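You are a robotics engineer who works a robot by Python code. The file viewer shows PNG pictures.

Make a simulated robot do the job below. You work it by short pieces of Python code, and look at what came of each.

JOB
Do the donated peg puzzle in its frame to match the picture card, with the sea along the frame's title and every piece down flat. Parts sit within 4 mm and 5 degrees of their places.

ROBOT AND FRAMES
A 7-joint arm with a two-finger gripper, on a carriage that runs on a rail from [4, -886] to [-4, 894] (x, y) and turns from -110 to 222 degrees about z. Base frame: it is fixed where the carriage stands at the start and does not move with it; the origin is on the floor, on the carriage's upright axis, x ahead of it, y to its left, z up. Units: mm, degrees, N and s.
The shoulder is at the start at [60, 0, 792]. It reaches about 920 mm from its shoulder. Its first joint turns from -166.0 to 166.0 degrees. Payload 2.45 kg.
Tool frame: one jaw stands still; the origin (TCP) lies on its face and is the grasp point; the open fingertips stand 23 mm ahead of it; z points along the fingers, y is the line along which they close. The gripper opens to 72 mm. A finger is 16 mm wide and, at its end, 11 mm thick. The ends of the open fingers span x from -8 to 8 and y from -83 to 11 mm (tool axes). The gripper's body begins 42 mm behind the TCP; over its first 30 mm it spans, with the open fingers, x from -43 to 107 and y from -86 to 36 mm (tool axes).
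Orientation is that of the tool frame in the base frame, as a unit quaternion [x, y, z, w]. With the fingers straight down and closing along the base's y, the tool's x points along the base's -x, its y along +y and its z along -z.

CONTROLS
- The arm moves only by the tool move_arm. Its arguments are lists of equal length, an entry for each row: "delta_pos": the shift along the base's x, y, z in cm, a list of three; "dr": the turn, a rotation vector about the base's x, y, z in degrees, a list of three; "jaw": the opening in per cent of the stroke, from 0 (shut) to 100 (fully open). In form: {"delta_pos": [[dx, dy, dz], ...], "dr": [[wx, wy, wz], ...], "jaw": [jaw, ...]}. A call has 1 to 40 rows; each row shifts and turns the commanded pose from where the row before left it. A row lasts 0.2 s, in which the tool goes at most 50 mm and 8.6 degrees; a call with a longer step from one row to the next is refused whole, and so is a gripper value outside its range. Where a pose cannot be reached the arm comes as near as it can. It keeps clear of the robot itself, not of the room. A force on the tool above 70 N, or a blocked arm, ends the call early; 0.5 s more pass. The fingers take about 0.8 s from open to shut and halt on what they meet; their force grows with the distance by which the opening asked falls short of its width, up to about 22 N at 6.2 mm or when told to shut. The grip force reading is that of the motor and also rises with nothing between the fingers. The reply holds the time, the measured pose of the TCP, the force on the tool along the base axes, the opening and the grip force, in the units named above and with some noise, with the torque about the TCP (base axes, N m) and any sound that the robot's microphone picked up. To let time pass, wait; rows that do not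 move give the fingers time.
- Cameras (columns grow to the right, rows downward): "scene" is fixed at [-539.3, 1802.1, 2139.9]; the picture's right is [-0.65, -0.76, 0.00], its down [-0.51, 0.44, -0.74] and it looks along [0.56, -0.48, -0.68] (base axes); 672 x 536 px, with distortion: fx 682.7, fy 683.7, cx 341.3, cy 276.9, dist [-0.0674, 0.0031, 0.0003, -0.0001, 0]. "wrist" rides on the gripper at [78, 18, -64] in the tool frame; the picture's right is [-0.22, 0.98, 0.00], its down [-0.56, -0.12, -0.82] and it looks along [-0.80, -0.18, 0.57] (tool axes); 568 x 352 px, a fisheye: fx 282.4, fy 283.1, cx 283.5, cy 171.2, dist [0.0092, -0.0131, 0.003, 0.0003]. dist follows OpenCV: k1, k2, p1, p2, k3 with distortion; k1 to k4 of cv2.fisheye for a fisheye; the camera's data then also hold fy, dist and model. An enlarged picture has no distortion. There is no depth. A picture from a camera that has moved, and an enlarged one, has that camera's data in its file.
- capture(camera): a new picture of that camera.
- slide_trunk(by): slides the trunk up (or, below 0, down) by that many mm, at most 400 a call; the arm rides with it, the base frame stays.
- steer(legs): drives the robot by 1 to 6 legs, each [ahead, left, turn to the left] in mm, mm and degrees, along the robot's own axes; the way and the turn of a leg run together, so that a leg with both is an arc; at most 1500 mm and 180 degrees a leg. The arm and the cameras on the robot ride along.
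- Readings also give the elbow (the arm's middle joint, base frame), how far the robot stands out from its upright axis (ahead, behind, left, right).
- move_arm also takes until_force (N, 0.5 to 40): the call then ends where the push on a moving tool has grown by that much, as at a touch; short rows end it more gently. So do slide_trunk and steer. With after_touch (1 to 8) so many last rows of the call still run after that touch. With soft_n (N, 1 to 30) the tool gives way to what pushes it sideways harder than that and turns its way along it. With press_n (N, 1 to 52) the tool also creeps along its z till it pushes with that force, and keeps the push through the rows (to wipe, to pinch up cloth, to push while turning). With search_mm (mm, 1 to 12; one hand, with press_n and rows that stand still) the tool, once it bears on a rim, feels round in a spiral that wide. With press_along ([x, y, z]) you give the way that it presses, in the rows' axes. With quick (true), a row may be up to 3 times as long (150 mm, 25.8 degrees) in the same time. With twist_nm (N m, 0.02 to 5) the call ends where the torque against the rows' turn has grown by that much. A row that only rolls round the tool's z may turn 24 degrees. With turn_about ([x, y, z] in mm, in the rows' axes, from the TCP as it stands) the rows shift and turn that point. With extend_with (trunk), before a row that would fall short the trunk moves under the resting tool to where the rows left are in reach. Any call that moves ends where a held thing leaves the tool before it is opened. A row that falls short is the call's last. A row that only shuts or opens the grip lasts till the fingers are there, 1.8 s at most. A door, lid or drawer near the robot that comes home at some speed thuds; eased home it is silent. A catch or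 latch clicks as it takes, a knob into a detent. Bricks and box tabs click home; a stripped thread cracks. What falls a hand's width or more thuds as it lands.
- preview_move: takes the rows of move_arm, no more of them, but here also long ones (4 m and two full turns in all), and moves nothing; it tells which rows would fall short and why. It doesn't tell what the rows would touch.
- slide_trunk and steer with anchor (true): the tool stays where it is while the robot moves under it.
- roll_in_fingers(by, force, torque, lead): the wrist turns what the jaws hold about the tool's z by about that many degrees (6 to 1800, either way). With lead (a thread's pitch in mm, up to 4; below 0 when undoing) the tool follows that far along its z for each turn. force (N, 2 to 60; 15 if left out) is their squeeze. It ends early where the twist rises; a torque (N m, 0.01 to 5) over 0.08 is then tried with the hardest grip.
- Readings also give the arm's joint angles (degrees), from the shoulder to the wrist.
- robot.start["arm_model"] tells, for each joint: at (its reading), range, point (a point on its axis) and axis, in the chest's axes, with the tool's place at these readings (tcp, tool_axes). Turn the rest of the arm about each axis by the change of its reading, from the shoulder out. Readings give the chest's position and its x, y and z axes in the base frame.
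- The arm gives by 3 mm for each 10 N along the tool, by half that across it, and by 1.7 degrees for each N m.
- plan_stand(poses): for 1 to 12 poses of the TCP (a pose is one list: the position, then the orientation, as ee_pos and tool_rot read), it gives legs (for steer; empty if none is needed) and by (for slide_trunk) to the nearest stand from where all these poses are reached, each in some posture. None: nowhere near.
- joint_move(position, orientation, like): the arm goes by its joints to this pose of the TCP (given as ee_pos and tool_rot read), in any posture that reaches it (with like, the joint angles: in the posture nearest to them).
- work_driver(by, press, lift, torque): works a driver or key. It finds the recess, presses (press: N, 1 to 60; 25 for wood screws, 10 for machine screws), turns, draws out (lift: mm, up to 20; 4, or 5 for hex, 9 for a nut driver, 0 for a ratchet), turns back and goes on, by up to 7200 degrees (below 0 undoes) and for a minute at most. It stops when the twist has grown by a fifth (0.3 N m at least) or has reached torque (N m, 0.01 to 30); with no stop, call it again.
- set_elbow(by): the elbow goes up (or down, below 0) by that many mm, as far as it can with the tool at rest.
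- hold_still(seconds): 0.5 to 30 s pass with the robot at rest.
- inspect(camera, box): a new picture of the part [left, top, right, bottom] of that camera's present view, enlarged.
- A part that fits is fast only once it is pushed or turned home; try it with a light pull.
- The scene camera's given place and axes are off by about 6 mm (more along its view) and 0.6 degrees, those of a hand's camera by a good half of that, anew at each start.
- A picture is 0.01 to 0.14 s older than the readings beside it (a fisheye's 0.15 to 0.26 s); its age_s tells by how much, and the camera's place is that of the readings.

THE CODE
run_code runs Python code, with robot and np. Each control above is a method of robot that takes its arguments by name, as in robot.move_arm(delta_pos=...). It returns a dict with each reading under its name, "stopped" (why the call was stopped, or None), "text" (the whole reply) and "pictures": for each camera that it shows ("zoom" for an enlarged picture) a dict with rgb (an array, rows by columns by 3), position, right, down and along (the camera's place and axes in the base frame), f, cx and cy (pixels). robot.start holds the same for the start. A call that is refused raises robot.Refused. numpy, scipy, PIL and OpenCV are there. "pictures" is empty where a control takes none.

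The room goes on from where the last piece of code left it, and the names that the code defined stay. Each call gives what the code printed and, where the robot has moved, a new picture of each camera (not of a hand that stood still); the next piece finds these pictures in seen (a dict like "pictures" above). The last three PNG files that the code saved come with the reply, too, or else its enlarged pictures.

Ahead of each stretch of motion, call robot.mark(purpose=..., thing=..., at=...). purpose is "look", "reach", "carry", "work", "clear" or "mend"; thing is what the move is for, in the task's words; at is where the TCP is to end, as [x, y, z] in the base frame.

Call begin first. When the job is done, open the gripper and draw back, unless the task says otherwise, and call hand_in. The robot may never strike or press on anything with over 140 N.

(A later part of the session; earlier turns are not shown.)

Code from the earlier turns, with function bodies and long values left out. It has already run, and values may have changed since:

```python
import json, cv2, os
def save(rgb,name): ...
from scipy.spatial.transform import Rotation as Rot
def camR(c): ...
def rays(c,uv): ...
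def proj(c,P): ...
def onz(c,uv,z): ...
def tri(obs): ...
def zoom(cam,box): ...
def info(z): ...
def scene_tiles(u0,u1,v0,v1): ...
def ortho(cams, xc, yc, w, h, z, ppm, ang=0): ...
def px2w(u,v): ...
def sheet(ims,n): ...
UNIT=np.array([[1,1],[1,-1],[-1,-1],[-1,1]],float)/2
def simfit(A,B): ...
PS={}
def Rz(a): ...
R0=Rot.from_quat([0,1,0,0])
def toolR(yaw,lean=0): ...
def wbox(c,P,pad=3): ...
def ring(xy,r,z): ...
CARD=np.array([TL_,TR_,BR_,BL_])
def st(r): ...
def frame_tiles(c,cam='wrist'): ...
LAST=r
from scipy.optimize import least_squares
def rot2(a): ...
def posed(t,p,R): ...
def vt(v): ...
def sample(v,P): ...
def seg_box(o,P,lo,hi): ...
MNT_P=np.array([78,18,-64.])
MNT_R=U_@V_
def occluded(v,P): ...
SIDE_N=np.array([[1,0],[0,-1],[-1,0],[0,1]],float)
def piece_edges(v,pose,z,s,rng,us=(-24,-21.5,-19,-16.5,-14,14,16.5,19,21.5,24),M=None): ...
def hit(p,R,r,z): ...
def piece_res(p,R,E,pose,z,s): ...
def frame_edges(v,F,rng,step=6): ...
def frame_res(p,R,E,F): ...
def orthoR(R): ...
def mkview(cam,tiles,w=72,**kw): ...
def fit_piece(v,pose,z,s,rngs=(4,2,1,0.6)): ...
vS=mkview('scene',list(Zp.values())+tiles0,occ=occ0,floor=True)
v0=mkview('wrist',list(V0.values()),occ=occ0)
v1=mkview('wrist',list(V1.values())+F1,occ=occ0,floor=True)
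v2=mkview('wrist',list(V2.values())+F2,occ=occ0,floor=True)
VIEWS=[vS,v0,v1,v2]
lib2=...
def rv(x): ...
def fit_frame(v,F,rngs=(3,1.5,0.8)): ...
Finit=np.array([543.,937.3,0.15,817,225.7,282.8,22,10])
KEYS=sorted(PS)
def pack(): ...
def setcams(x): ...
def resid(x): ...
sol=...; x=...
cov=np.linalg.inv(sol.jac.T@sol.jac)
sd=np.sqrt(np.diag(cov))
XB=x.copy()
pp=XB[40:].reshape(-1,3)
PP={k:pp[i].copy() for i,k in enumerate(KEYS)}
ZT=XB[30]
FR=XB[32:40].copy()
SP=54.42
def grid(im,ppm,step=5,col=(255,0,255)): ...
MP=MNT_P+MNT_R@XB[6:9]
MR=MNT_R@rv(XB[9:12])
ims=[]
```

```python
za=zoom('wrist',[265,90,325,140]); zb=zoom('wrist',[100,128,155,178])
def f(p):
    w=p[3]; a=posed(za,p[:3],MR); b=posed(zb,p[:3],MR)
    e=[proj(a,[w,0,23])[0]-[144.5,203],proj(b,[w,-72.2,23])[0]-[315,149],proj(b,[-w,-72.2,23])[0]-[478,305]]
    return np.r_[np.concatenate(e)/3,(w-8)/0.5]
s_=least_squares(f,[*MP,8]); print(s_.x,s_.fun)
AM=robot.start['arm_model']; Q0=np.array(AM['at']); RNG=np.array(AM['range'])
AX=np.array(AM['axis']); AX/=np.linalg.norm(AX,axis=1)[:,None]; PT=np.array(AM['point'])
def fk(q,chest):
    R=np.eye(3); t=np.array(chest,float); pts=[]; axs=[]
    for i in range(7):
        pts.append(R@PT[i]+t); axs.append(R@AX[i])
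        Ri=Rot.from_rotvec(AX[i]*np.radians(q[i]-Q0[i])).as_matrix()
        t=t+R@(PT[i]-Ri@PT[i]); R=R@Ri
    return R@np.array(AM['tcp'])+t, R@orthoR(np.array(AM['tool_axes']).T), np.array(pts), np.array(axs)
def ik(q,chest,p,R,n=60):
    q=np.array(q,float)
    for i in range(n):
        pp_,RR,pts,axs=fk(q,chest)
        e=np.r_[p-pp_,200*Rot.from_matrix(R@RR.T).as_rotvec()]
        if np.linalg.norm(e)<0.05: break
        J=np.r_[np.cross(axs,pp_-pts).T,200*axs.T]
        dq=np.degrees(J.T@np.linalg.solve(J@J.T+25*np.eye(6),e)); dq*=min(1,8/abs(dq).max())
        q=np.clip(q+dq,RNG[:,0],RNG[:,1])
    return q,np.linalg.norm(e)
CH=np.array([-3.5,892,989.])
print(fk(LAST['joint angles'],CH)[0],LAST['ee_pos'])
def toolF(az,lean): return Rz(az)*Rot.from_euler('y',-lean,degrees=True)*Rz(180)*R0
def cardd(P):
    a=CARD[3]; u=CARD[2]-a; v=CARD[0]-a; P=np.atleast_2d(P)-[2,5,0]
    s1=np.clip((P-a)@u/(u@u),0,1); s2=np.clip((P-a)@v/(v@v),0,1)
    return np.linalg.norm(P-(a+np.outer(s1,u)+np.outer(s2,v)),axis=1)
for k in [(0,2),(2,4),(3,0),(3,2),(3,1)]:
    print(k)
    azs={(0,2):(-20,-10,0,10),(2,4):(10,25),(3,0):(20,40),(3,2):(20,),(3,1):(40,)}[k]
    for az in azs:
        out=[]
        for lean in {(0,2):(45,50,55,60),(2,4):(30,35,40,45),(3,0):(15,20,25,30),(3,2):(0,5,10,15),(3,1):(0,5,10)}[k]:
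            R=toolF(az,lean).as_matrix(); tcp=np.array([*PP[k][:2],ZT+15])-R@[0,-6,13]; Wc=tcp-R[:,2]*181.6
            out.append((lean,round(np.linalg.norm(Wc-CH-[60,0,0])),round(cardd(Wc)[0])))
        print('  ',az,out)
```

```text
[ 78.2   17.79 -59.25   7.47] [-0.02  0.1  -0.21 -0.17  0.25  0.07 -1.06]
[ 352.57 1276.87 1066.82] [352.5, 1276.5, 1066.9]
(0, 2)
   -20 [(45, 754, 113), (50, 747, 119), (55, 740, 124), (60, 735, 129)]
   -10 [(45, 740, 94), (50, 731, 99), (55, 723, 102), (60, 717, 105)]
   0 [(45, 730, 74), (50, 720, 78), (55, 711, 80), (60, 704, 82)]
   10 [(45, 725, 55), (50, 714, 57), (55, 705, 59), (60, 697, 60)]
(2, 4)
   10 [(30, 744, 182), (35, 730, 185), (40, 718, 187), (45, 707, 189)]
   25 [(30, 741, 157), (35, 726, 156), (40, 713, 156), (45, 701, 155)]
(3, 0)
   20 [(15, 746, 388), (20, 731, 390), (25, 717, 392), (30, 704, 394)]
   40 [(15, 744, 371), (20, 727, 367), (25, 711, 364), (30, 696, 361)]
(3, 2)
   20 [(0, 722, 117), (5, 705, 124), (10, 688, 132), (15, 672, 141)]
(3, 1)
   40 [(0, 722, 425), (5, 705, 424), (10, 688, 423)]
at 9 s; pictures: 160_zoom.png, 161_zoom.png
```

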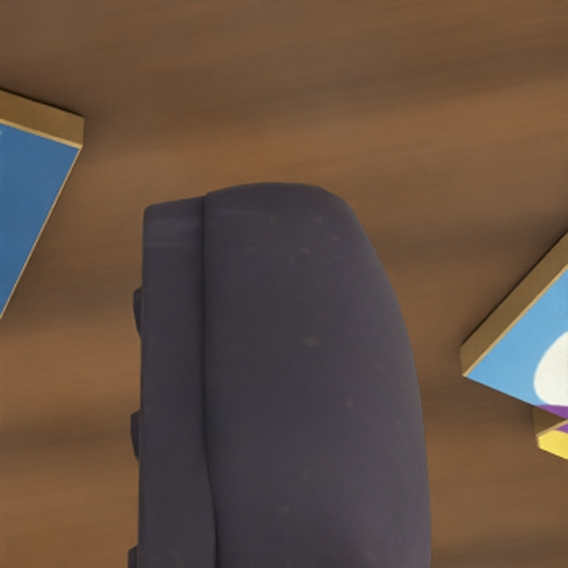

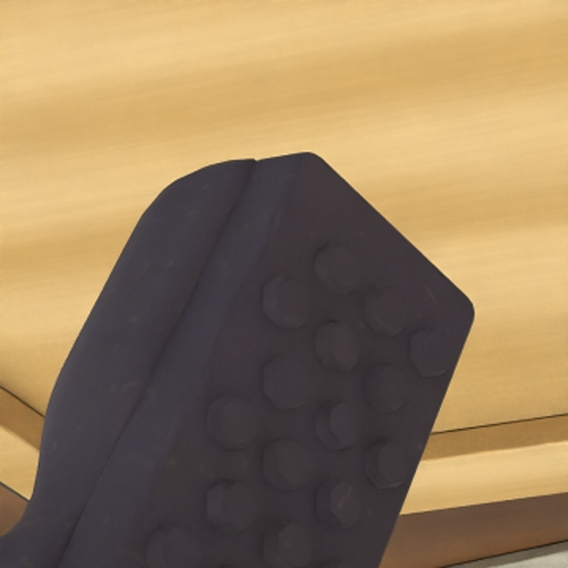

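```python
MP=np.array([78.3,17.6,-63.3])
lib3=r'''
def TR(psi,lam): return (Rz(psi)*Rot.from_euler('y',lam,degrees=True)*R0).as_matrix()
GT=np.array([0,-6.,9.0])   # grip point in the tool frame
def path(wps,vmax=42,wmax=7.6,blend=25,nmin=3,acc=3.0):
    """wps rows: x,y,z,psi,lam,jaw of the grip point. Rounded corners, eased ends."""
    w=np.array(wps,float); dense=[w[0]]
    for i in range(1,len(w)):
        if i<len(w)-1:
            l0=max(np.linalg.norm(w[i,:3]-w[i-1,:3]),1e-6); l1=max(np.linalg.norm(w[i+1,:3]-w[i,:3]),1e-6)
            a=w[i]+(w[i-1]-w[i])*min(0.5,blend/l0); b=w[i]+(w[i+1]-w[i])*min(0.5,blend/l1)
            s0=dense[-1]; dense+= [s0+(a-s0)*t for t in np.linspace(0,1,40)[1:]]
            dense+=[(1-t)**2*a+2*t*(1-t)*w[i]+t*t*b for t in np.linspace(0,1,30)[1:]]
        else:
            s0=dense[-1]; dense+=[s0+(w[i]-s0)*t for t in np.linspace(0,1,40)[1:]]
    D=np.array(dense); d=np.diff(D,axis=0); ds=np.linalg.norm(d[:,:3],axis=1)
    # slow where the way bends
    u=d[:,:3]/np.maximum(ds,1e-9)[:,None]; kap=np.r_[0,np.linalg.norm(np.diff(u,axis=0),axis=1)/np.maximum(ds[1:],1e-3)]*(ds>1e-3)
    vv=np.clip(np.sqrt(9/np.maximum(kap,1e-6)),11,vmax)
    c=np.maximum(ds/vv,np.hypot(d[:,3],d[:,4])/wmax); S=np.r_[0,np.cumsum(c+1e-9)]; L=S[-1]
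    n=max(nmin,int(np.ceil(L+acc)))
    t=(np.arange(n)+0.5); sp=np.minimum(1,np.minimum(t,n-t)/acc); s=np.cumsum(sp)/sp.sum()*L
    return np.c_[[np.interp(s,S,D[:,j]) for j in range(6)]].T
def tcp_of(w):
    R=TR(w[3],w[4]); return np.array(w[:3])-R@GT,R
def rows_of(start,P):
    p,R=tcp_of(start); dp=[];dr=[];jw=[]
    for w in P:
        p2,R2=tcp_of(w); dp.append(((p2-p)/10).tolist()); dr.append(np.degrees(Rot.from_matrix(R2@R.T).as_rotvec()).tolist()); jw.append(float(np.clip(w[5],0,100))); p,R=p2,R2
    return dict(delta_pos=dp,dr=dr,jaw=jw)
def simul(q,P,chest):
    Q=[];em=0;cd=1e9
    for w in P:
        p,R=tcp_of(w); q,e=ik(q,chest,p,R); Q.append(q); em=max(em,e)
        pts=fk(q,chest)[2]; seg=np.r_[np.linspace(pts[3],pts[5],12),np.linspace(pts[5],p,8)]
        body=np.array([[x,y,z] for x in (-43,30,107) for y in (-86,-25,36) for z in (-42,-72)])@R.T+p
        cd=min(cd,cardd(seg).min()-50,cardd(body).min())
    Q=np.array(Q); return Q,em,cd
PITCH=56.0
def cell(k): return np.array([*(FR[:2]+rot2(FR[2])@np.array([(1.5-k[0])*PITCH,(2-k[1])*PITCH])),FR[2]])
'''
exec(lib3)
ZF=FR[3]-FR[7]+9.0
HG=15.0
CUR=np.array([*(np.array([352.0,1277.0,1066.5])+TR(0,0)@GT),0,0,100.])
q=np.array(LAST['joint angles']); cur=CUR.copy()
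plan=[((1,0),-5.4,0),((0,2),-185,55),((2,4),-160,40),((3,0),-145,25),((3,2),90,-7),((3,1),-40,-5)]
for k,psi,lam in plan:
    g=[*PP[k][:2],ZT+HG,psi,lam,40]; up=[*g[:2],ZT+HG+55,psi,lam,40]; c=cell(k); pl=[*c[:2],ZF+HG,psi-PP[k][2],lam,0]; pu=[*c[:2],ZF+HG+50,*pl[3:]]
    via=[[640,1200,890,(psi+cur[3])/2-20,lam*0.6,40]] if k in ((0,2),(2,4),(3,2)) else []
    P=path([cur,[*cur[:2],max(cur[2],885),*cur[3:]]]+via+[up,g]); Q,e,cd=simul(q,P,CH); q=Q[-1]; print(k,'reach',len(P),round(e,1),round(cd),q,Q[:,6].max(),Q[:,5].min(),abs(np.diff(Q,axis=0)).max())
    via=[[630,1190,890,psi,lam,40]] if k in ((0,2),(2,4),(3,2)) else []
    P=path([g,up]+via+[pu,pl]); Q,e,cd=simul(q,P,CH); q=Q[-1]; print(k,'carry',len(P),round(e,1),round(cd),q,Q[:,6].max(),Q[:,5].min(),abs(np.diff(Q,axis=0)).max())
    cur=np.array(pl)
```

```text
(1, 0) reach 9 0.0 296 [-48.66  40.86  -1.23 106.73  -8.16  37.63  42.18] 42.18042619170524 37.62762307140737 6.540869367422864
(1, 0) carry 15 0.0 91 [-17.39  43.84   0.7   98.14 -12.27  44.2    7.02] 41.92408638944362 38.61196257149467 5.456016677511789
(0, 2) reach 33 41.6 7 [ -37.3   100.71 -113.74   35.04   90.03   47.13  172.  ] 172.0 18.29810432513511 27.503066790837337
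(0, 2) carry 24 39.2 18 [-33.51  83.07 -75.49 105.71  71.66 144.18  -5.74] 172.0 47.75469731618074 19.097809242103114
(2, 4) reach 21 0.0 51 [ -40.94  102.79 -132.51   37.74  116.27   74.8   151.82] 151.8190221893344 74.79773354006277 18.145786366729407
(2, 4) carry 23 0.0 78 [-32.64  84.31 -83.95 130.28  68.33 137.44   0.1 ] 151.5627514508819 75.51734943566831 15.49525032271189
(3, 0) reach 24 0.0 113 [ -56.11  102.89 -140.86   39.54  110.56   99.95  145.5 ] 145.50005669809457 99.94563993353694 14.189604306044195
(3, 0) carry 19 0.0 173 [-66.23  88.45 -91.92 130.    55.8  135.92   0.22] 145.22192838692496 100.63101288581329 17.1728051960782
(3, 2) reach 34 0.0 1 [ -40.29   80.36  -68.27   43.1    43.92   99.44 -120.93] 1.3294015007750701 99.43726901506963 6.738352357000508
(3, 2) carry 29 0.0 1 [-62.89  90.35 -96.21 127.44  53.97 107.12 -47.26] -47.04540077462912 94.58358345516962 12.478915621805967
(3, 1) reach 21 0.0 187 [ -61.6    92.68 -114.65   26.26   67.72  119.88   36.14] 36.13803948413197 107.0160140026441 16.25731888472496
(3, 1) carry 21 0.0 188 [ -66.11   70.81  -81.42  127.45   58.56   87.68 -138.41] 35.87295130808555 87.67860574950704 17.55080575372364
at 9 s; pictures: none, as the robot has not moved
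```

```python
def ik3(q,chest,p,R,j3=0,n=80):
    q=np.array(q,float); q[2]=j3; idx=[0,1,3,4,5,6]
    for i in range(n):
        pp_,RR,pts,axs=fk(q,chest)
        e=np.r_[p-pp_,200*Rot.from_matrix(R@RR.T).as_rotvec()]
        if np.linalg.norm(e)<0.05: break
        J=np.r_[np.cross(axs,pp_-pts).T,200*axs.T][:,idx]
        dq=np.degrees(J.T@np.linalg.solve(J@J.T+25*np.eye(6),e)); dq*=min(1,10/abs(dq).max()); q[idx]+=dq
    return (q+180)%360-180,np.linalg.norm(e)
for k,psi,lam in [((0,2),-185,55),((0,2),-180,52),((0,2),-175,50),((2,4),-160,40),((2,4),-150,40),((3,0),-145,25),((3,0),-130,25),((3,0),40,-22),((3,2),200,7),((3,2),20,-7),((3,2),80,0)]:
    for nm,w in (('g',[*PP[k][:2],ZT+HG,psi,lam]),('p',[*cell(k)[:2],ZF+HG,psi-PP[k][2],lam])):
        p,R=tcp_of(w); sols=set()
        for j5,j6,j7 in [(0,50,170),(0,50,0),(170,-50,0),(170,-50,170),(-90,-50,90),(90,-50,-90),(90,50,90),(-90,50,-90)]:
            q,e=ik3([-20,60,0,60,j5,j6,j7],CH,p,R)
            if e<0.2 and q[3]>0 and abs(q[0])<90: sols.add(tuple(np.round(q).astype(int).tolist()))
        print(k,psi,lam,nm,sols)
print(fk([-20,60,0,2,0,50,0],CH)[2][5]-CH-[60,0,0],[round(np.linalg.norm(fk([-20,60,0,a,0,50,0],CH)[2][5]-CH-[60,0,0]),1) for a in (2,10,15,20,25,30,35,40)])
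```

```text
(0, 2) -185 55 g {(-23, 79, 0, 35, 129, -31, 80), (-23, 79, 0, 35, -66, 31, -115)}
(0, 2) -185 55 p {(10, 50, 0, 106, -73, -59, -134), (10, 50, 0, 106, 75, 59, 15)}
(0, 2) -180 52 g {(-22, 78, 0, 35, -53, 28, -129), (-22, 78, 0, 35, 141, -28, 65)}
(0, 2) -180 52 p {(10, 50, 0, 103, 67, 59, 20), (10, 50, 0, 103, -82, -59, -129)}
(0, 2) -175 50 g {(-21, 77, 0, 35, 152, -25, 49), (-21, 77, 0, 35, -40, 25, -144)}
(0, 2) -175 50 p {(10, 51, 0, 100, 59, 60, 23), (10, 51, 0, 100, -89, -60, -125)}
(2, 4) -160 40 g {(-29, 74, 0, 38, -20, 33, -172), (-29, 75, 0, 38, -20, 33, -172), (-29, 75, 0, 38, -20, 33, -171), (-29, 75, 0, 38, 177, -33, 25)}
(2, 4) -160 40 p {(21, 38, 0, 130, 101, 40, 8), (21, 38, 0, 130, -58, -40, -152)}
(2, 4) -150 40 g {(-27, 75, 0, 38, -168, -32, 2), (-27, 74, 0, 38, -168, -32, 2), (-27, 75, 0, 38, -4, 32, 166)}
(2, 4) -150 40 p {(22, 39, 0, 127, 85, 42, 12), (22, 39, 0, 127, -73, -42, -146)}
(3, 0) -145 25 g {(-45, 72, 0, 40, -172, -52, 27), (-45, 72, 0, 40, -20, 52, 180)}
(3, 0) -145 25 p {(-12, 34, 0, 130, 80, 24, 36), (-12, 34, 0, 130, -88, -24, -132)}
(3, 0) -130 25 g {(-43, 72, 0, 39, -10, 52, 158), (-43, 72, 0, 39, -162, -52, 5)}
(3, 0) -130 25 p {(-11, 35, 0, 126, -105, -30, -128), (-11, 35, 0, 126, 60, 30, 37)}
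(3, 0) 40 -22 g {(-45, 75, 0, 32, -166, -60, -157), (-45, 75, 0, 32, -19, 60, -10)}
(3, 0) 40 -22 p {(-14, 33, 0, 130, -100, -22, 55), (-14, 33, 0, 130, 69, 22, -137)}
(3, 2) 200 7 g {(-24, 66, 0, 48, -162, -69, 23), (-24, 66, 0, 48, -19, 69, 165)}
(3, 2) 200 7 p {(-10, 33, 0, 124, 177, -32, 150), (-10, 33, 0, 124, -20, 32, -47)}
(3, 2) 20 -7 g {(-25, 67, 0, 48, -162, -69, -156), (-25, 67, 0, 48, -20, 69, -14)}
(3, 2) 20 -7 p {(-9, 34, 0, 122, -20, 33, 132), (-9, 34, 0, 122, 177, -33, -31)}
(3, 2) 80 0 g {(-24, 71, 0, 37, -25, 85, -80), (-24, 71, 0, 37, -155, -85, 149)}
(3, 2) 80 0 p {(-7, 33, 0, 125, -174, -26, -105), (-7, 33, 0, 125, -6, 26, 62)}
[600.39 218.44 355.77] [np.float64(731.3), np.float64(734.0), np.float64(733.9), np.float64(732.4), np.float64(729.5), np.float64(725.3), np.float64(719.7), np.float64(712.7)]
at 9 s; pictures: none, as the robot has not moved
```

```python
lib4=r'''
import time
LOG=[]
def go(wps,show=True,extra=None,**kw):
    global CUR,LAST
    pk={a:kw.pop(a) for a in ('vmax','wmax','blend','nmin','acc') if a in kw}
    P=path([CUR]+[np.array(w,float) for w in wps],**pk)
    if extra is not None: P=np.r_[P,np.array(extra,float)]
    return run(P,show,**kw)
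def run(P,show=True,**kw):
    global CUR,LAST
    P=np.array(P,float)
    for i in range(0,len(P),40):
        r=robot.move_arm(**rows_of(CUR,P[i:i+40]),**kw); LAST=r
        if r['stopped']:
            print('STOPPED',r['text']); 
            CUR=P[i:i+40][-1].copy(); CUR[:3]=np.array(r['ee_pos'])+Rot.from_quat(r['tool_rot']).as_matrix()@GT
            return r
        CUR=P[i:i+40][-1].copy()
    p,R=tcp_of(CUR); e=np.array(r['ee_pos'])-p; er=np.degrees(Rot.from_matrix(Rot.from_quat(r['tool_rot']).as_matrix()@R.T).as_rotvec())
    if show: print('t',r['time'],'rows',len(P),'err',e,er,'F',r['force'],'w',r['gripper_width'],r['grip_force'],'q',r['joint angles'],'ch',r['chest position'][2],[l for l in r['text'].split('\n') if 'sound' in l or 'short' in l or 'heard' in l])
    return r
def preview(P,start=None):
    P=np.array(P,float)
    if len(P)>40: P=P[np.unique(np.linspace(0,len(P)-1,40).round().astype(int))]
    return robot.preview_move(**rows_of(CUR if start is None else start,P))['text']
def look(rows=(0,82,164)):
    tiles=[zoom('wrist',[u,v,u+104,v+98]) for v in rows for u in (10,99,188,277,366,455)]
    v=mkview('wrist',tiles,w=LAST['gripper_width'],floor=True)
    Rt=v['R0']@MNT_R.T
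    v['p0']=v['p0']+Rt@(MP-MNT_P); v['R0']=Rt@MR
    # fuse with the reading of the TCP
    v['p0']=0.5*v['p0']+0.5*(np.array(LAST['ee_pos'])+Rt@MP)
    v['p']=v['p0'].copy(); v['R']=v['R0'].copy(); v['cur']=CUR.copy(); return v
def tool_from(v):
    Rt=v['R']@MR.T; return v['p']-Rt@MP,Rt
def rob(e,c=2.0): return np.sign(e)*np.sqrt(c*c*np.log1p(e**2/c**2))
def localize(v,static,frame=True,rngs=(3,1.5,0.8,0.6),held=None,dmax=330,verbose=True):
    """static: {k:(pose,z,sd)}"""
    static={k:s for k,s in static.items() if np.linalg.norm(s[0][:2]-v['p'][:2])<dmax}
    ks=list(static); x=np.zeros(6+3*len(ks))
    def cam(x): return v['p0']+x[:3], rv(x[3:6])@v['R0']
    for rg in rngs:
        v['p'],v['R']=cam(x); ps={k:static[k][0]+x[6+3*i:9+3*i] for i,k in enumerate(ks)}
        v['occ']=[(*ps[k],static[k][1]) for k in ks]+([held(v)] if held else [])
        E={k:piece_edges(v,ps[k],static[k][1],SP,min(rg,1.5) if static[k][1]>815 else rg) for k in ks}; E={k:e for k,e in E.items() if len(e)>=4}
        EF=frame_edges(v,FR,rg) if frame else np.zeros((0,7))
        fl=0.25*rg if rg>0.8 else 0
        def f(x):
            p,R=cam(x); o=[frame_res(p,R,EF,FR)/np.hypot(EF[:,5],fl)]
            for i,k in enumerate(ks):
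                if k in E: o.append(piece_res(p,R,E[k],static[k][0]+x[6+3*i:9+3*i],static[k][1],SP)/np.hypot(E[k][:,5],fl))
            pr=[x[6+3*i:9+3*i]/static[k][2] for i,k in enumerate(ks)]
            return np.concatenate([0.5*rob(np.concatenate(o)),x[:3]/2.0,x[3:6]/0.2]+pr)
        sol=least_squares(f,x); x=sol.x
    v['p'],v['R']=cam(x); v['E']=E; v['EF']=EF; v['x']=x[:6]
    v['ps']={k:static[k][0]+x[6+3*i:9+3*i] for i,k in enumerate(ks) if k in E}
    sd=np.sqrt(np.diag(np.linalg.inv(sol.jac.T@sol.jac))); v['sd']=sd[:6]; v['psd']={k:sd[6+3*i:9+3*i] for i,k in enumerate(ks)}
    if verbose:
        e=frame_res(v['p'],v['R'],EF,FR)
        print('loc',x[:6],'sd',sd[:6],'frame n',len(EF),'mad',round(float(np.median(abs(e))),2) if len(e) else None,{k:len(E[k]) for k in E})
    return v
def draw(v,items,xc,yc,w,h,z,ppm,ang=0,frame=True):
    im=ortho(vt(v),xc,yc,w,h,z,ppm,ang); H,W=im.shape[:2]
    def to(P):
        P=np.atleast_2d(P); X=v['p']+(P-v['p'])*((z-v['p'][2])/(P[:,2]-v['p'][2]))[:,None]; d=(X[:,:2]-[xc,yc])@rot2(ang)
        return np.c_[(W-1)/2-d[:,1]*ppm,(H-1)/2-d[:,0]*ppm]
    def poly(P,col):
        u=np.int32(to(P)*16)
        for i in range(4):
            a,b=u[i],u[(i+1)%4]
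            for t in np.arange(0,1,0.1 if np.linalg.norm(a-b)<16*ppm*80 else 0.02):
                dt=0.04 if np.linalg.norm(a-b)<16*ppm*80 else 0.008
                cv2.line(im,tuple(np.int32(a+(b-a)*t)),tuple(np.int32(a+(b-a)*(t+dt))),col,1,cv2.LINE_AA,4)
    for pose,zz,col in items: poly(np.c_[(UNIT*SP)@rot2(pose[2]).T+pose[:2],np.full(4,zz)],col)
    if frame:
        for m in (0,2*FR[6]): poly(np.c_[(UNIT*(FR[4:6]+m))@rot2(FR[2]).T+FR[:2],np.full(4,FR[3])],(255,0,0))
    return im
LOOSE=dict(PP); PLACED={}
def statics(skip=None):
    s={k:(p,ZT,np.array([.25,.25,.3])) for k,p in LOOSE.items() if k!=skip}
    s.update({k:(p,ZF,np.array([.3,.3,.4])) for k,p in PLACED.items() if k!=skip}); return s
def ydir(psi): return TR(psi,0)[:,1]
'''
open('lib4.py','w').write(lib2+lib3+lib4); exec(lib4)
k=(1,0); psi=-5.4
g=np.array([*PP[k][:2],ZT+HG,psi,0,42]); g[:3]+=2.3*ydir(psi)
robot.mark(purpose='reach',thing='white-house piece',at=tcp_of(g)[0].tolist())
r=go([g+[0,0,70,0,0,5],g+[0,0,22,0,0,0]])
t0=time.time(); v=look(); print(time.time()-t0)
localize(v,statics()); print(time.time()-t0)
p,Rt=tool_from(v); print('vision-cmd',p-tcp_of(CUR)[0],np.degrees(Rot.from_matrix(Rt@tcp_of(CUR)[1].T).as_rotvec()),v['ps'][k]-PP[k])
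save(draw(v,[(q,ZT,(255,0,255)) for q in v['ps'].values()],450,1230,300,220,ZT,4),'a.png'); VG=[v]
```

```text
t 11.6 rows 9 err [-0.55  0.33 -2.5 ] [ 0.23 -0.01  0.13] F [0.7, 0.4, -0.7] w 30.4 0.1 q [-48.6, 38.7, -1.0, 106.0, -9.2, 40.7, 41.5] ch 988.9 []
105.35929703712463
loc [-0.33  0.3   1.22  0.01 -0.1  -0.05] sd [0.17 0.2  0.15 0.02 0.05 0.04] frame n 52 mad 0.09 {(1, 0): 34, (1, 4): 38, (2, 1): 12, (3, 1): 31, (3, 4): 5}
107.46655035018921
vision-cmd [-1.16 -0.06 -0.83] [ 0.19 -0.02  0.15] [ 0.09  0.04 -0.06]
at 12 s; pictures: scene, wrist, a.png
```

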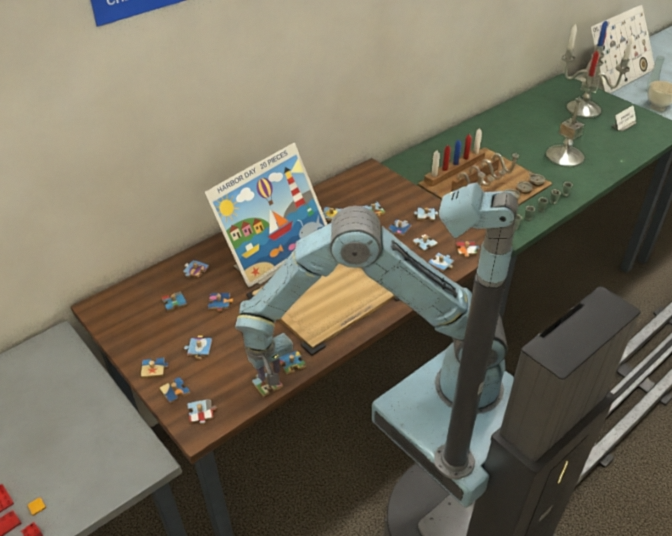

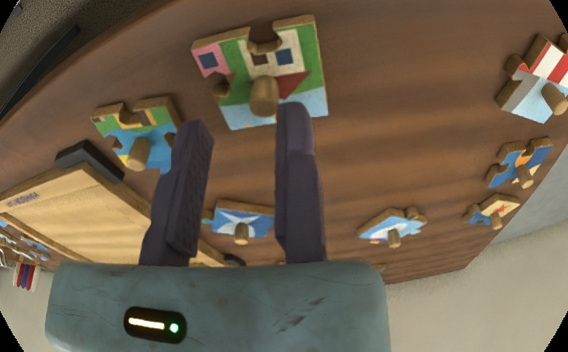

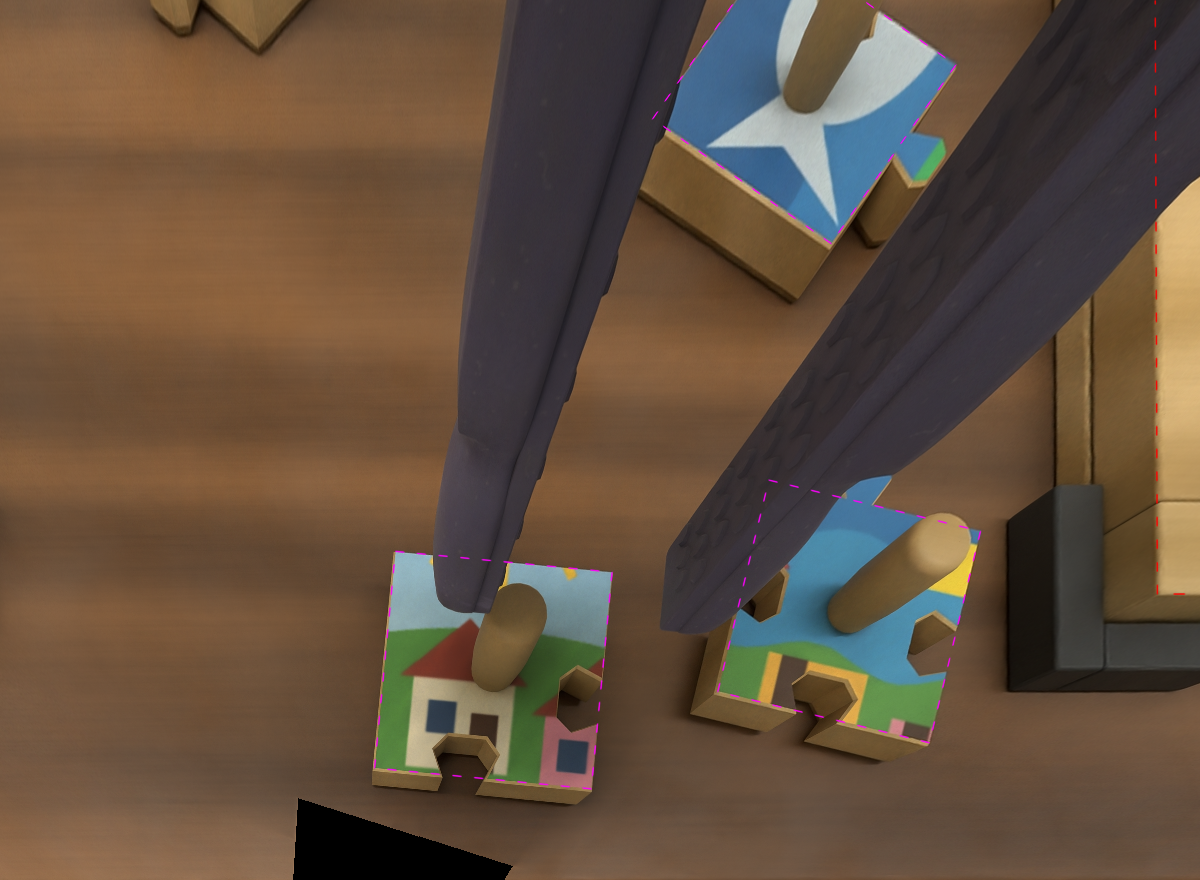

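```python
CUR[:3]=p+Rt@GT
r=go([g],vmax=10,extra=[[*g[:5],0]])
t0=time.time(); z=zoom('wrist',[180,10,350,150]); print(time.time()-t0,info(z)); save(z['rgb'],'a.png')
```

```text
t 13.6 rows 7 err [-0.35  1.13 -0.2 ] [0.23 0.1  0.13] F [0.5, 0.2, 0.6] w 11.3 22.0 q [-48.5, 41.1, -0.9, 106.1, -8.3, 37.9, 42.2] ch 988.9 []
7.548300504684448 {'position': array([ 316.7, 1290.1,  900.4]), 'right': array([0.31, 0.95, 0.  ]), 'down': array([ 0.55, -0.18,  0.82]), 'along': array([ 0.78, -0.25, -0.58]), 'f': 807.0, 'cx': 350.0, 'cy': 586.3, 'age_s': 0.196, 'rgb': (568, 568, 3)}
at 14 s; pictures: scene, wrist, a.png
```

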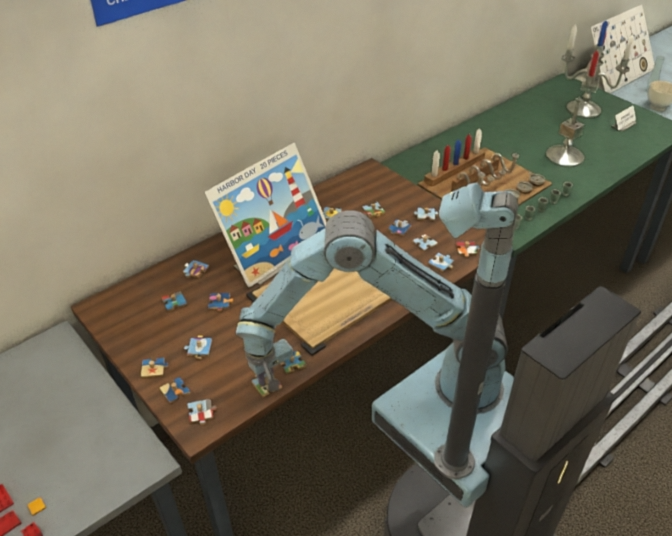

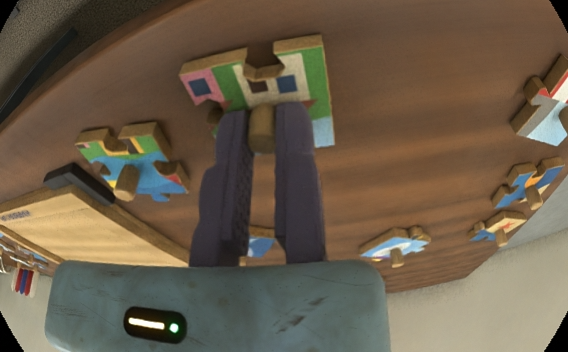

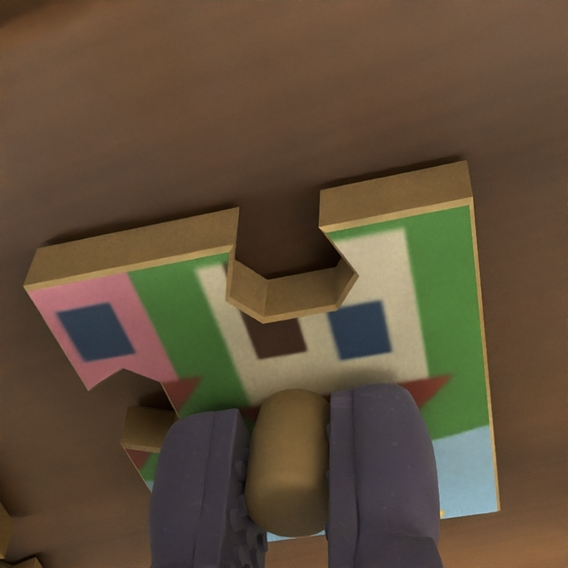

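```python
lib5=r'''
def occluded(v,P):
    occ=np.zeros(len(P),bool); o=v['p']
    if v['cam']=='wrist':
        q=((P-o)@v['R'])@MR.T+MP; w=v['w']
        for lo,hi in (([-9,-1,-10],[9,12.5,21.5]),([-9,-w-12.5,-10],[9,-w+1,21.5]),([-12,-1,-45],[12,15,5]),([-12,-w-15,-45],[12,-w+1,5]),([-43,-90,-80],[30,40,-40])):
            occ|=seg_box(MP,q,lo,hi)
    for (x,y,a,z) in v.get('occ',[]):
        Rm=np.eye(3); Rm[:2,:2]=rot2(a); c=np.array([x,y,z]); oo=(o-c)@Rm; q=(P-c)@Rm
        occ|=seg_box(oo,q,[-7,-7,0.5],[7,7,19.5])
        low=q[:,2]<-3
        if low.any():
            for lo,hi in (([-29,-29,-10],[29,29,1]),([-39.5,-13,-10],[39.5,13,1]),([-13,-39.5,-10],[13,39.5,1])):
                occ|=low&seg_box(oo,q,lo,hi)
    return occ
US=np.r_[-np.arange(13,26.1,1.3),np.arange(13,26.1,1.3)]
def fit_held(v,Rp,pp_,rngs=(3,2,1.2,0.6,0.5),search=True):
    """Rp,pp_: piece axes and top centre in the tool frame (first guess). Returns the fitted ones."""
    best=None
    starts=[(0,0,0)]+([(2.5,0,0),(-2.5,0,0),(0,0,4),(0,0,-4)] if search else [])
    for s0 in starts:
        u=dict(v); u['occ']=[(0,0,0,0)]; x=np.array([s0[0],s0[1],0,0,0,s0[2]],float)
        def pose(x): return Rp@rv(x[3:]), pp_+x[:3]
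        def cam(x):
            R,p=pose(x); return R.T@(MP-p), R.T@MR
        for rg in rngs:
            u['p'],u['R']=cam(x); E=piece_edges(u,np.zeros(3),0,SP,rg,us=US); fl=0.2*rg if rg>0.8 else 0
            if len(E)<10: break
            f=lambda x: np.r_[0.5*rob(piece_res(*cam(x),E,np.zeros(3),0,SP)/np.hypot(E[:,5],fl)),x[:3]/2.5,x[3:5]/(0.7 if rg>1.5 else 2.0),x[5]/6]
            sol=least_squares(f,x); x=sol.x
        if len(E)<10: continue
        e=piece_res(*cam(x),E,np.zeros(3),0,SP); sc=(abs(e)<0.12).sum()
        if best is None or sc>best[0]: best=(sc,x.copy(),E,e,np.sqrt(np.diag(np.linalg.inv(sol.jac.T@sol.jac))))
        if sc>0.9*len(E) and sc>=40: break
    sc,x,E,e,sd=best
    print('held: n',[int(((E[:,3]==n[0])&(E[:,4]==n[1])).sum()) for n in SIDE_N],'good',sc,'mad',round(float(np.median(abs(e))),3),'dx',x,'sd',sd)
    return Rp@rv(x[3:]), pp_+x[:3]
def held_guess(gw,yaw):
    R=TR(gw[3],gw[4]); return R.T@Rz(yaw).as_matrix(), np.array([0,-5.7,9.0])+R.T@np.array([0,0,-HG])
def held_world(v,H):
    p,Rt=tool_from(v); R=Rt@H[0]; c=p+Rt@H[1]
    return c,np.degrees(np.arctan2(R[1,0],R[0,0])),np.degrees(np.array([-R[1,2],R[0,2]])),R
def measure(k,H,rows=(0,82,164),img='a.png'):
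    v=look(rows); H=fit_held(v,*H)
    def hb(v):
        c,a,t,R=held_world(v,H); return (c[0],c[1],a,c[2])
    localize(v,statics(k),held=hb)
    c,a,t,R=held_world(v,H); p,Rt=tool_from(v); bot=c-R[:,2]*9
    print('vision-cmd',p-tcp_of(CUR)[0],np.degrees(Rot.from_matrix(Rt@tcp_of(CUR)[1].T).as_rotvec()))
    print('held top',c,'yaw',round(a,2),'tilt',t,'| in tool',H[1],'| off cell',np.r_[c[:2],a]-cell(k),'h',round(c[2]-ZF,2))
    for q in v['ps']:
        if q in PLACED: print('   ',q,'off cell',v['ps'][q]-cell(q),'was',PLACED[q]-cell(q),len(v['E'][q]))
    if img:
        items=[(np.r_[c[:2],a],c[2],(255,0,255)),(cell(k),ZF,(0,255,0))]+[(v['ps'][q],ZF,(255,255,0)) for q in v['ps'] if q in PLACED]
        d=rot2(CUR[3])@[25 if CUR[4]<20 else -10,0]
        save(draw(v,items,*(cell(k)[:2]+d),200,170,ZF,4.5,0),img)
    return v,H
def over(k,H,psi,lam,h,jaw=0,tgt=None):
    """grip-point waypoint that puts the held piece h above its place"""
    R=TR(psi,lam); t=cell(k) if tgt is None else tgt
    return np.array([*(np.array([t[0],t[1],ZF+h])-R@(H[1]-GT)),psi,lam,jaw])
'''
open('lib5.py','w').write(lib5); exec(lib5)
H=held_guess(g,PP[k][2]); del LOOSE[k]
psi_p=g[3]-PP[k][2]+FR[2]
w=over(k,H,psi_p,0,14)
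robot.mark(purpose='carry',thing='white-house piece',at=tcp_of(over(k,H,psi_p,0,0))[0].tolist())
r=go([[*CUR[:2],ZF+HG+48,*CUR[3:]],[*w[:2],ZF+HG+48,*w[3:]],w])
v,H=measure(k,H)
```

```text
t 17.0 rows 15 err [0.05 1.75 0.9 ] [ 0.12 -0.23 -0.23] F [-0.2, -0.1, -0.4] w 11.3 21.5 q [-17.2, 42.5, 0.8, 97.8, -12.8, 46.2, 6.4] ch 988.9 []
held: n [4, 11, 22, 22] good 59 mad 0.006 dx [-0.28 -1.43 -0.34 -0.04 -0.01 -0.47] sd [0.07 0.02 0.07 0.18 0.13 0.07]
loc [ 0.85 -1.75  0.37 -0.14  0.15  0.06] sd [0.21 0.12 0.19 0.02 0.07 0.03] frame n 144 mad 0.11 {(0, 3): 9, (3, 2): 24, (3, 4): 35}
vision-cmd [ 0.68 -0.67  1.52] [ 0.11  0.01 -0.14]
held top [ 570.02 1049.09  833.75] yaw -0.4 tilt [ 0.06 -0.  ] | in tool [-0.28 -7.13 23.66] | off cell [ 0.95 -2.06 -0.61] h 15.85
at 17 s; pictures: scene, wrist, a.png
```

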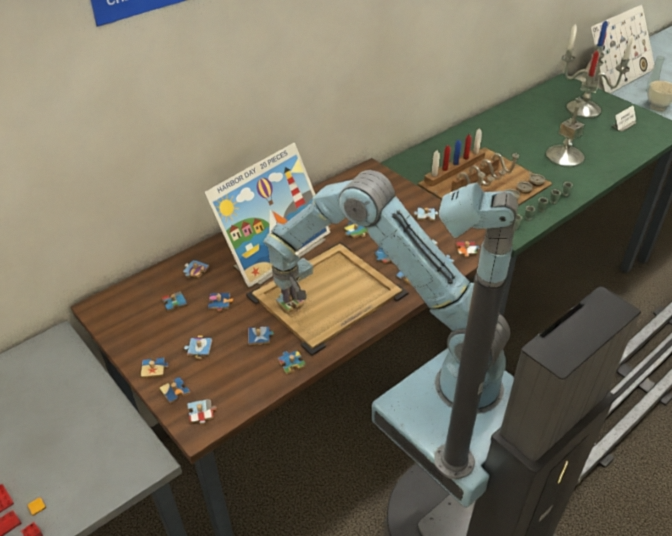

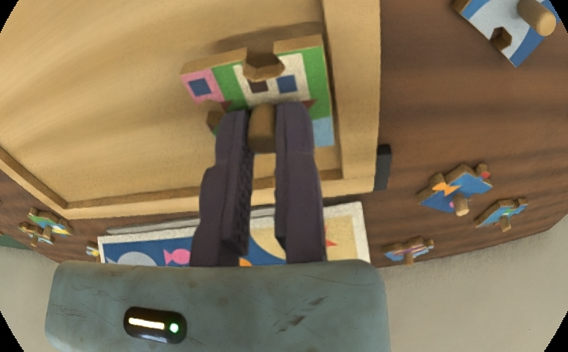

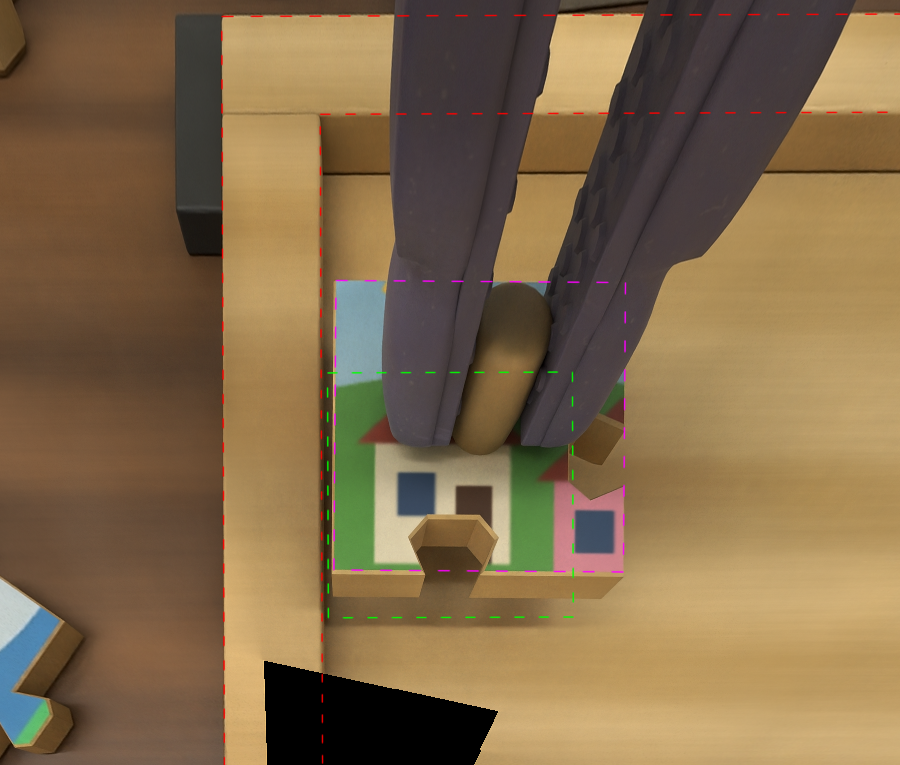

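```python
def resync(v):
    p,Rt=tool_from(v); CUR[:3]=p+Rt@GT
def descend(k,v,H,tgt=None,hs=None,force=3.0,hend=-0.6):
    c,a,t,R=held_world(v,H); tgt=cell(k) if tgt is None else tgt
    resync(v); dpsi=(tgt[2]-a+180)%360-180
    off=np.r_[rot2(dpsi)@(CUR[:2]-c[:2]),CUR[2]-c[2]]; h0=c[2]-ZF
    if hs is None:
        hs=[max(h0-2.0,11.8) if h0>11.8 else h0,min(h0,11.0),min(h0,9.8),8.3,6.3,3.6,1.2,hend]
    P=[[*(np.r_[tgt[:2],ZF+h]+off),CUR[3]+dpsi,CUR[4],CUR[5]] for h in hs]
    return run(P,until_force=force)
r=descend(k,v,H); print(r['text'])
VP=[v]
v,H=measure(k,H); VP.append(v)
def fres(v):
    E=v['EF']; e=frame_res(v['p'],v['R'],E,FR)
    print([(kd,'TRBL'[i],int(m.sum()),round(float(np.median(e[m])),2)) for kd in range(3) for i,n in enumerate(SIDE_N) for m in [(E[:,6]==kd)&(E[:,3]==n[0])&(E[:,4]==n[1])] if m.any()])
fres(VP[0]); fres(v)
```

```text
STOPPED time: 19.4
ee_pos: [569.5, 1060.2, 842.9]
tool_rot: [-0.007, 1.0, 0.001, 0.001]
force: [-0.4, -0.7, 0.0]
ft_torque: [-0.02, 0.0, 0.01]
gripper_width: 11.3
grip_force: 22.4
joint angles: [-17.4, 43.8, 1.0, 98.1, -12.5, 44.2, 6.7]
elbow: [353.1, 987.0, 1253.6]
joints allow a turn about the tool's z of: [280.0, -210.0]
trunk travel left (down, up): [-472.0, 118.0]
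robot x, y, heading: [-5.5, 890.7, -0.1]
stands out: [632.0, 228.0, 268.0, 1988.0]
chest position: [-2.7, 891.5, 988.8]
chest axes: [[1.0, 0.0015, 0.0], [-0.0015, 1.0, 0.0], [0.0, 0.0, 1.0]]
stopped in row 8: the force on the tool changed by as much as was asked; the commanded pose now lies on the row's line, as far along as the tool got
time: 19.4
ee_pos: [569.5, 1060.2, 842.9]
tool_rot: [-0.007, 1.0, 0.001, 0.001]
force: [-0.4, -0.7, 0.0]
ft_torque: [-0.02, 0.0, 0.01]
gripper_width: 11.3
grip_force: 22.4
joint angles: [-17.4, 43.8, 1.0, 98.1, -12.5, 44.2, 6.7]
elbow: [353.1, 987.0, 1253.6]
joints allow a turn about the tool's z of: [280.0, -210.0]
trunk travel left (down, up): [-472.0, 118.0]
robot x, y, heading: [-5.5, 890.7, -0.1]
stands out: [632.0, 228.0, 268.0, 1988.0]
chest position: [-2.7, 891.5, 988.8]
chest axes: [[1.0, 0.0015, 0.0], [-0.0015, 1.0, 0.0], [0.0, 0.0, 1.0]]
stopped in row 8: the force on the tool changed by as much as was asked; the commanded pose now lies on the row's line, as far along as the tool got
held: n [4, 11, 22, 21] good 58 mad 0.007 dx [ 0.01 -0.03 -0.01 -0.14  0.09 -0.  ] sd [0.07 0.03 0.07 0.18 0.13 0.08]
loc [-0.36 -0.57 -1.23 -0.11 -0.07 -0.02] sd [0.22 0.15 0.27 0.03 0.09 0.04] frame n 112 mad 0.07 {(3, 2): 20, (3, 4): 27}
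vision-cmd [-1.33 -1.21 -1.02] [ 0.05 -0.06  0.03]
held top [ 568.6  1051.87  818.22] yaw 0.37 tilt [-0.14  0.02] | in tool [-0.28 -7.16 23.65] | off cell [-0.48  0.73  0.16] h 0.32
[(0, 'T', 28, -0.19), (0, 'R', 14, -0.19), (1, 'T', 26, 0.29), (1, 'R', 13, 0.23), (1, 'L', 28, -0.02), (2, 'T', 28, -0.03), (2, 'R', 7, -0.54)]
[(0, 'T', 28, -0.07), (0, 'R', 12, 0.11), (1, 'R', 3, 0.82), (1, 'L', 28, -0.02), (2, 'T', 28, 0.07), (2, 'R', 13, -0.22)]
at 19 s; pictures: scene, wrist, a.png
```

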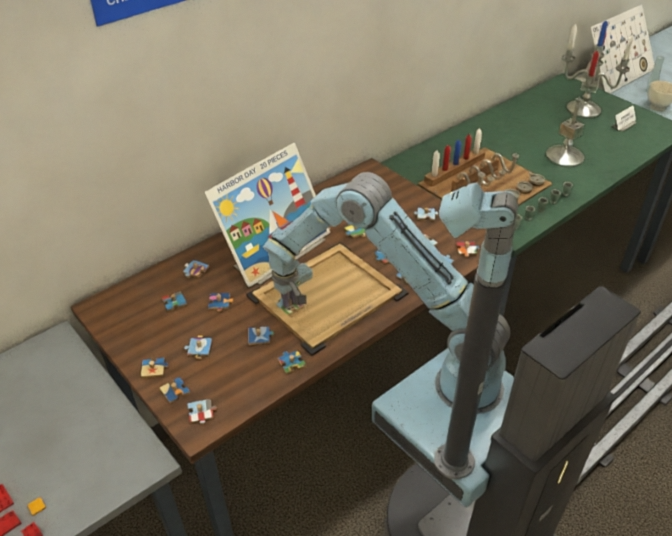

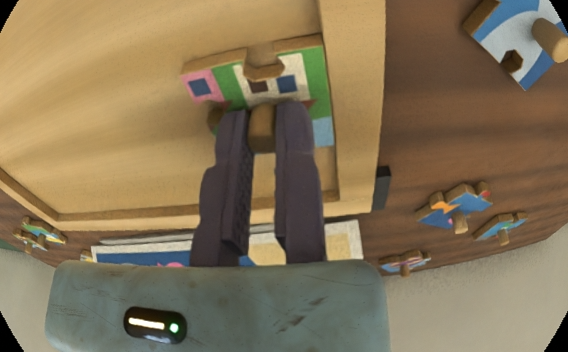

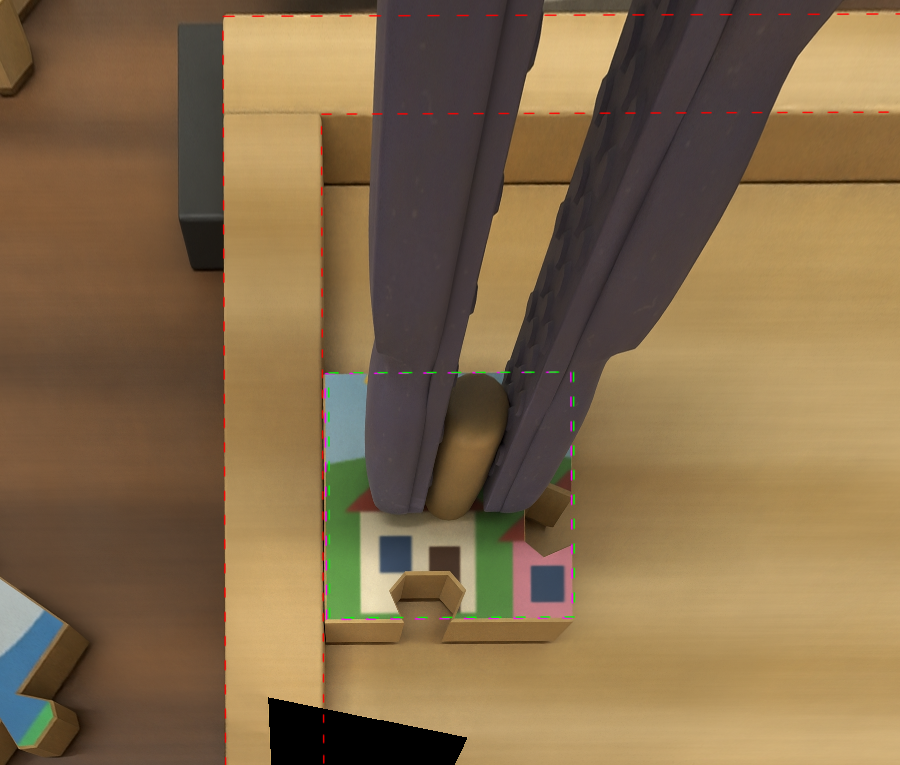

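```python
robot.mark(purpose='clear',thing='white-house piece',at=(tcp_of(CUR)[0]+[0,2,50]).tolist())
resync(v)
r=run([[*CUR[:5],32]])
v,H2=measure(k,H); VP.append(v); fres(v)
```

```text
t 19.9 rows 1 err [-0.3   1.68  0.53] [ 0.11  0.   -0.03] F [-0.6, 0.8, -0.4] w 23.3 0.0 q [-17.3, 43.8, 1.0, 98.3, -12.4, 44.0, 6.7] ch 988.9 []
held: n [7, 11, 22, 22] good 61 mad 0.008 dx [-0.51 -0.78 -0.11 -0.01 -0.01  0.6 ] sd [0.06 0.02 0.07 0.12 0.08 0.07]
loc [ 0.04 -0.89 -1.36 -0.13  0.03 -0.02] sd [0.22 0.15 0.27 0.03 0.09 0.04] frame n 110 mad 0.07 {(3, 2): 20, (3, 4): 27}
vision-cmd [-0.73 -0.7  -0.15] [ 0.03 -0.05  0.01]
held top [ 568.39 1050.4   818.18] yaw 0.96 tilt [-0.17  0.02] | in tool [-0.78 -7.94 23.54] | off cell [-0.68 -0.75  0.75] h 0.29
[(0, 'T', 27, -0.05), (0, 'R', 12, 0.05), (1, 'R', 4, 0.83), (1, 'L', 28, -0.02), (2, 'T', 27, 0.07), (2, 'R', 12, -0.24)]
at 20 s; pictures: scene, wrist, a.png
```

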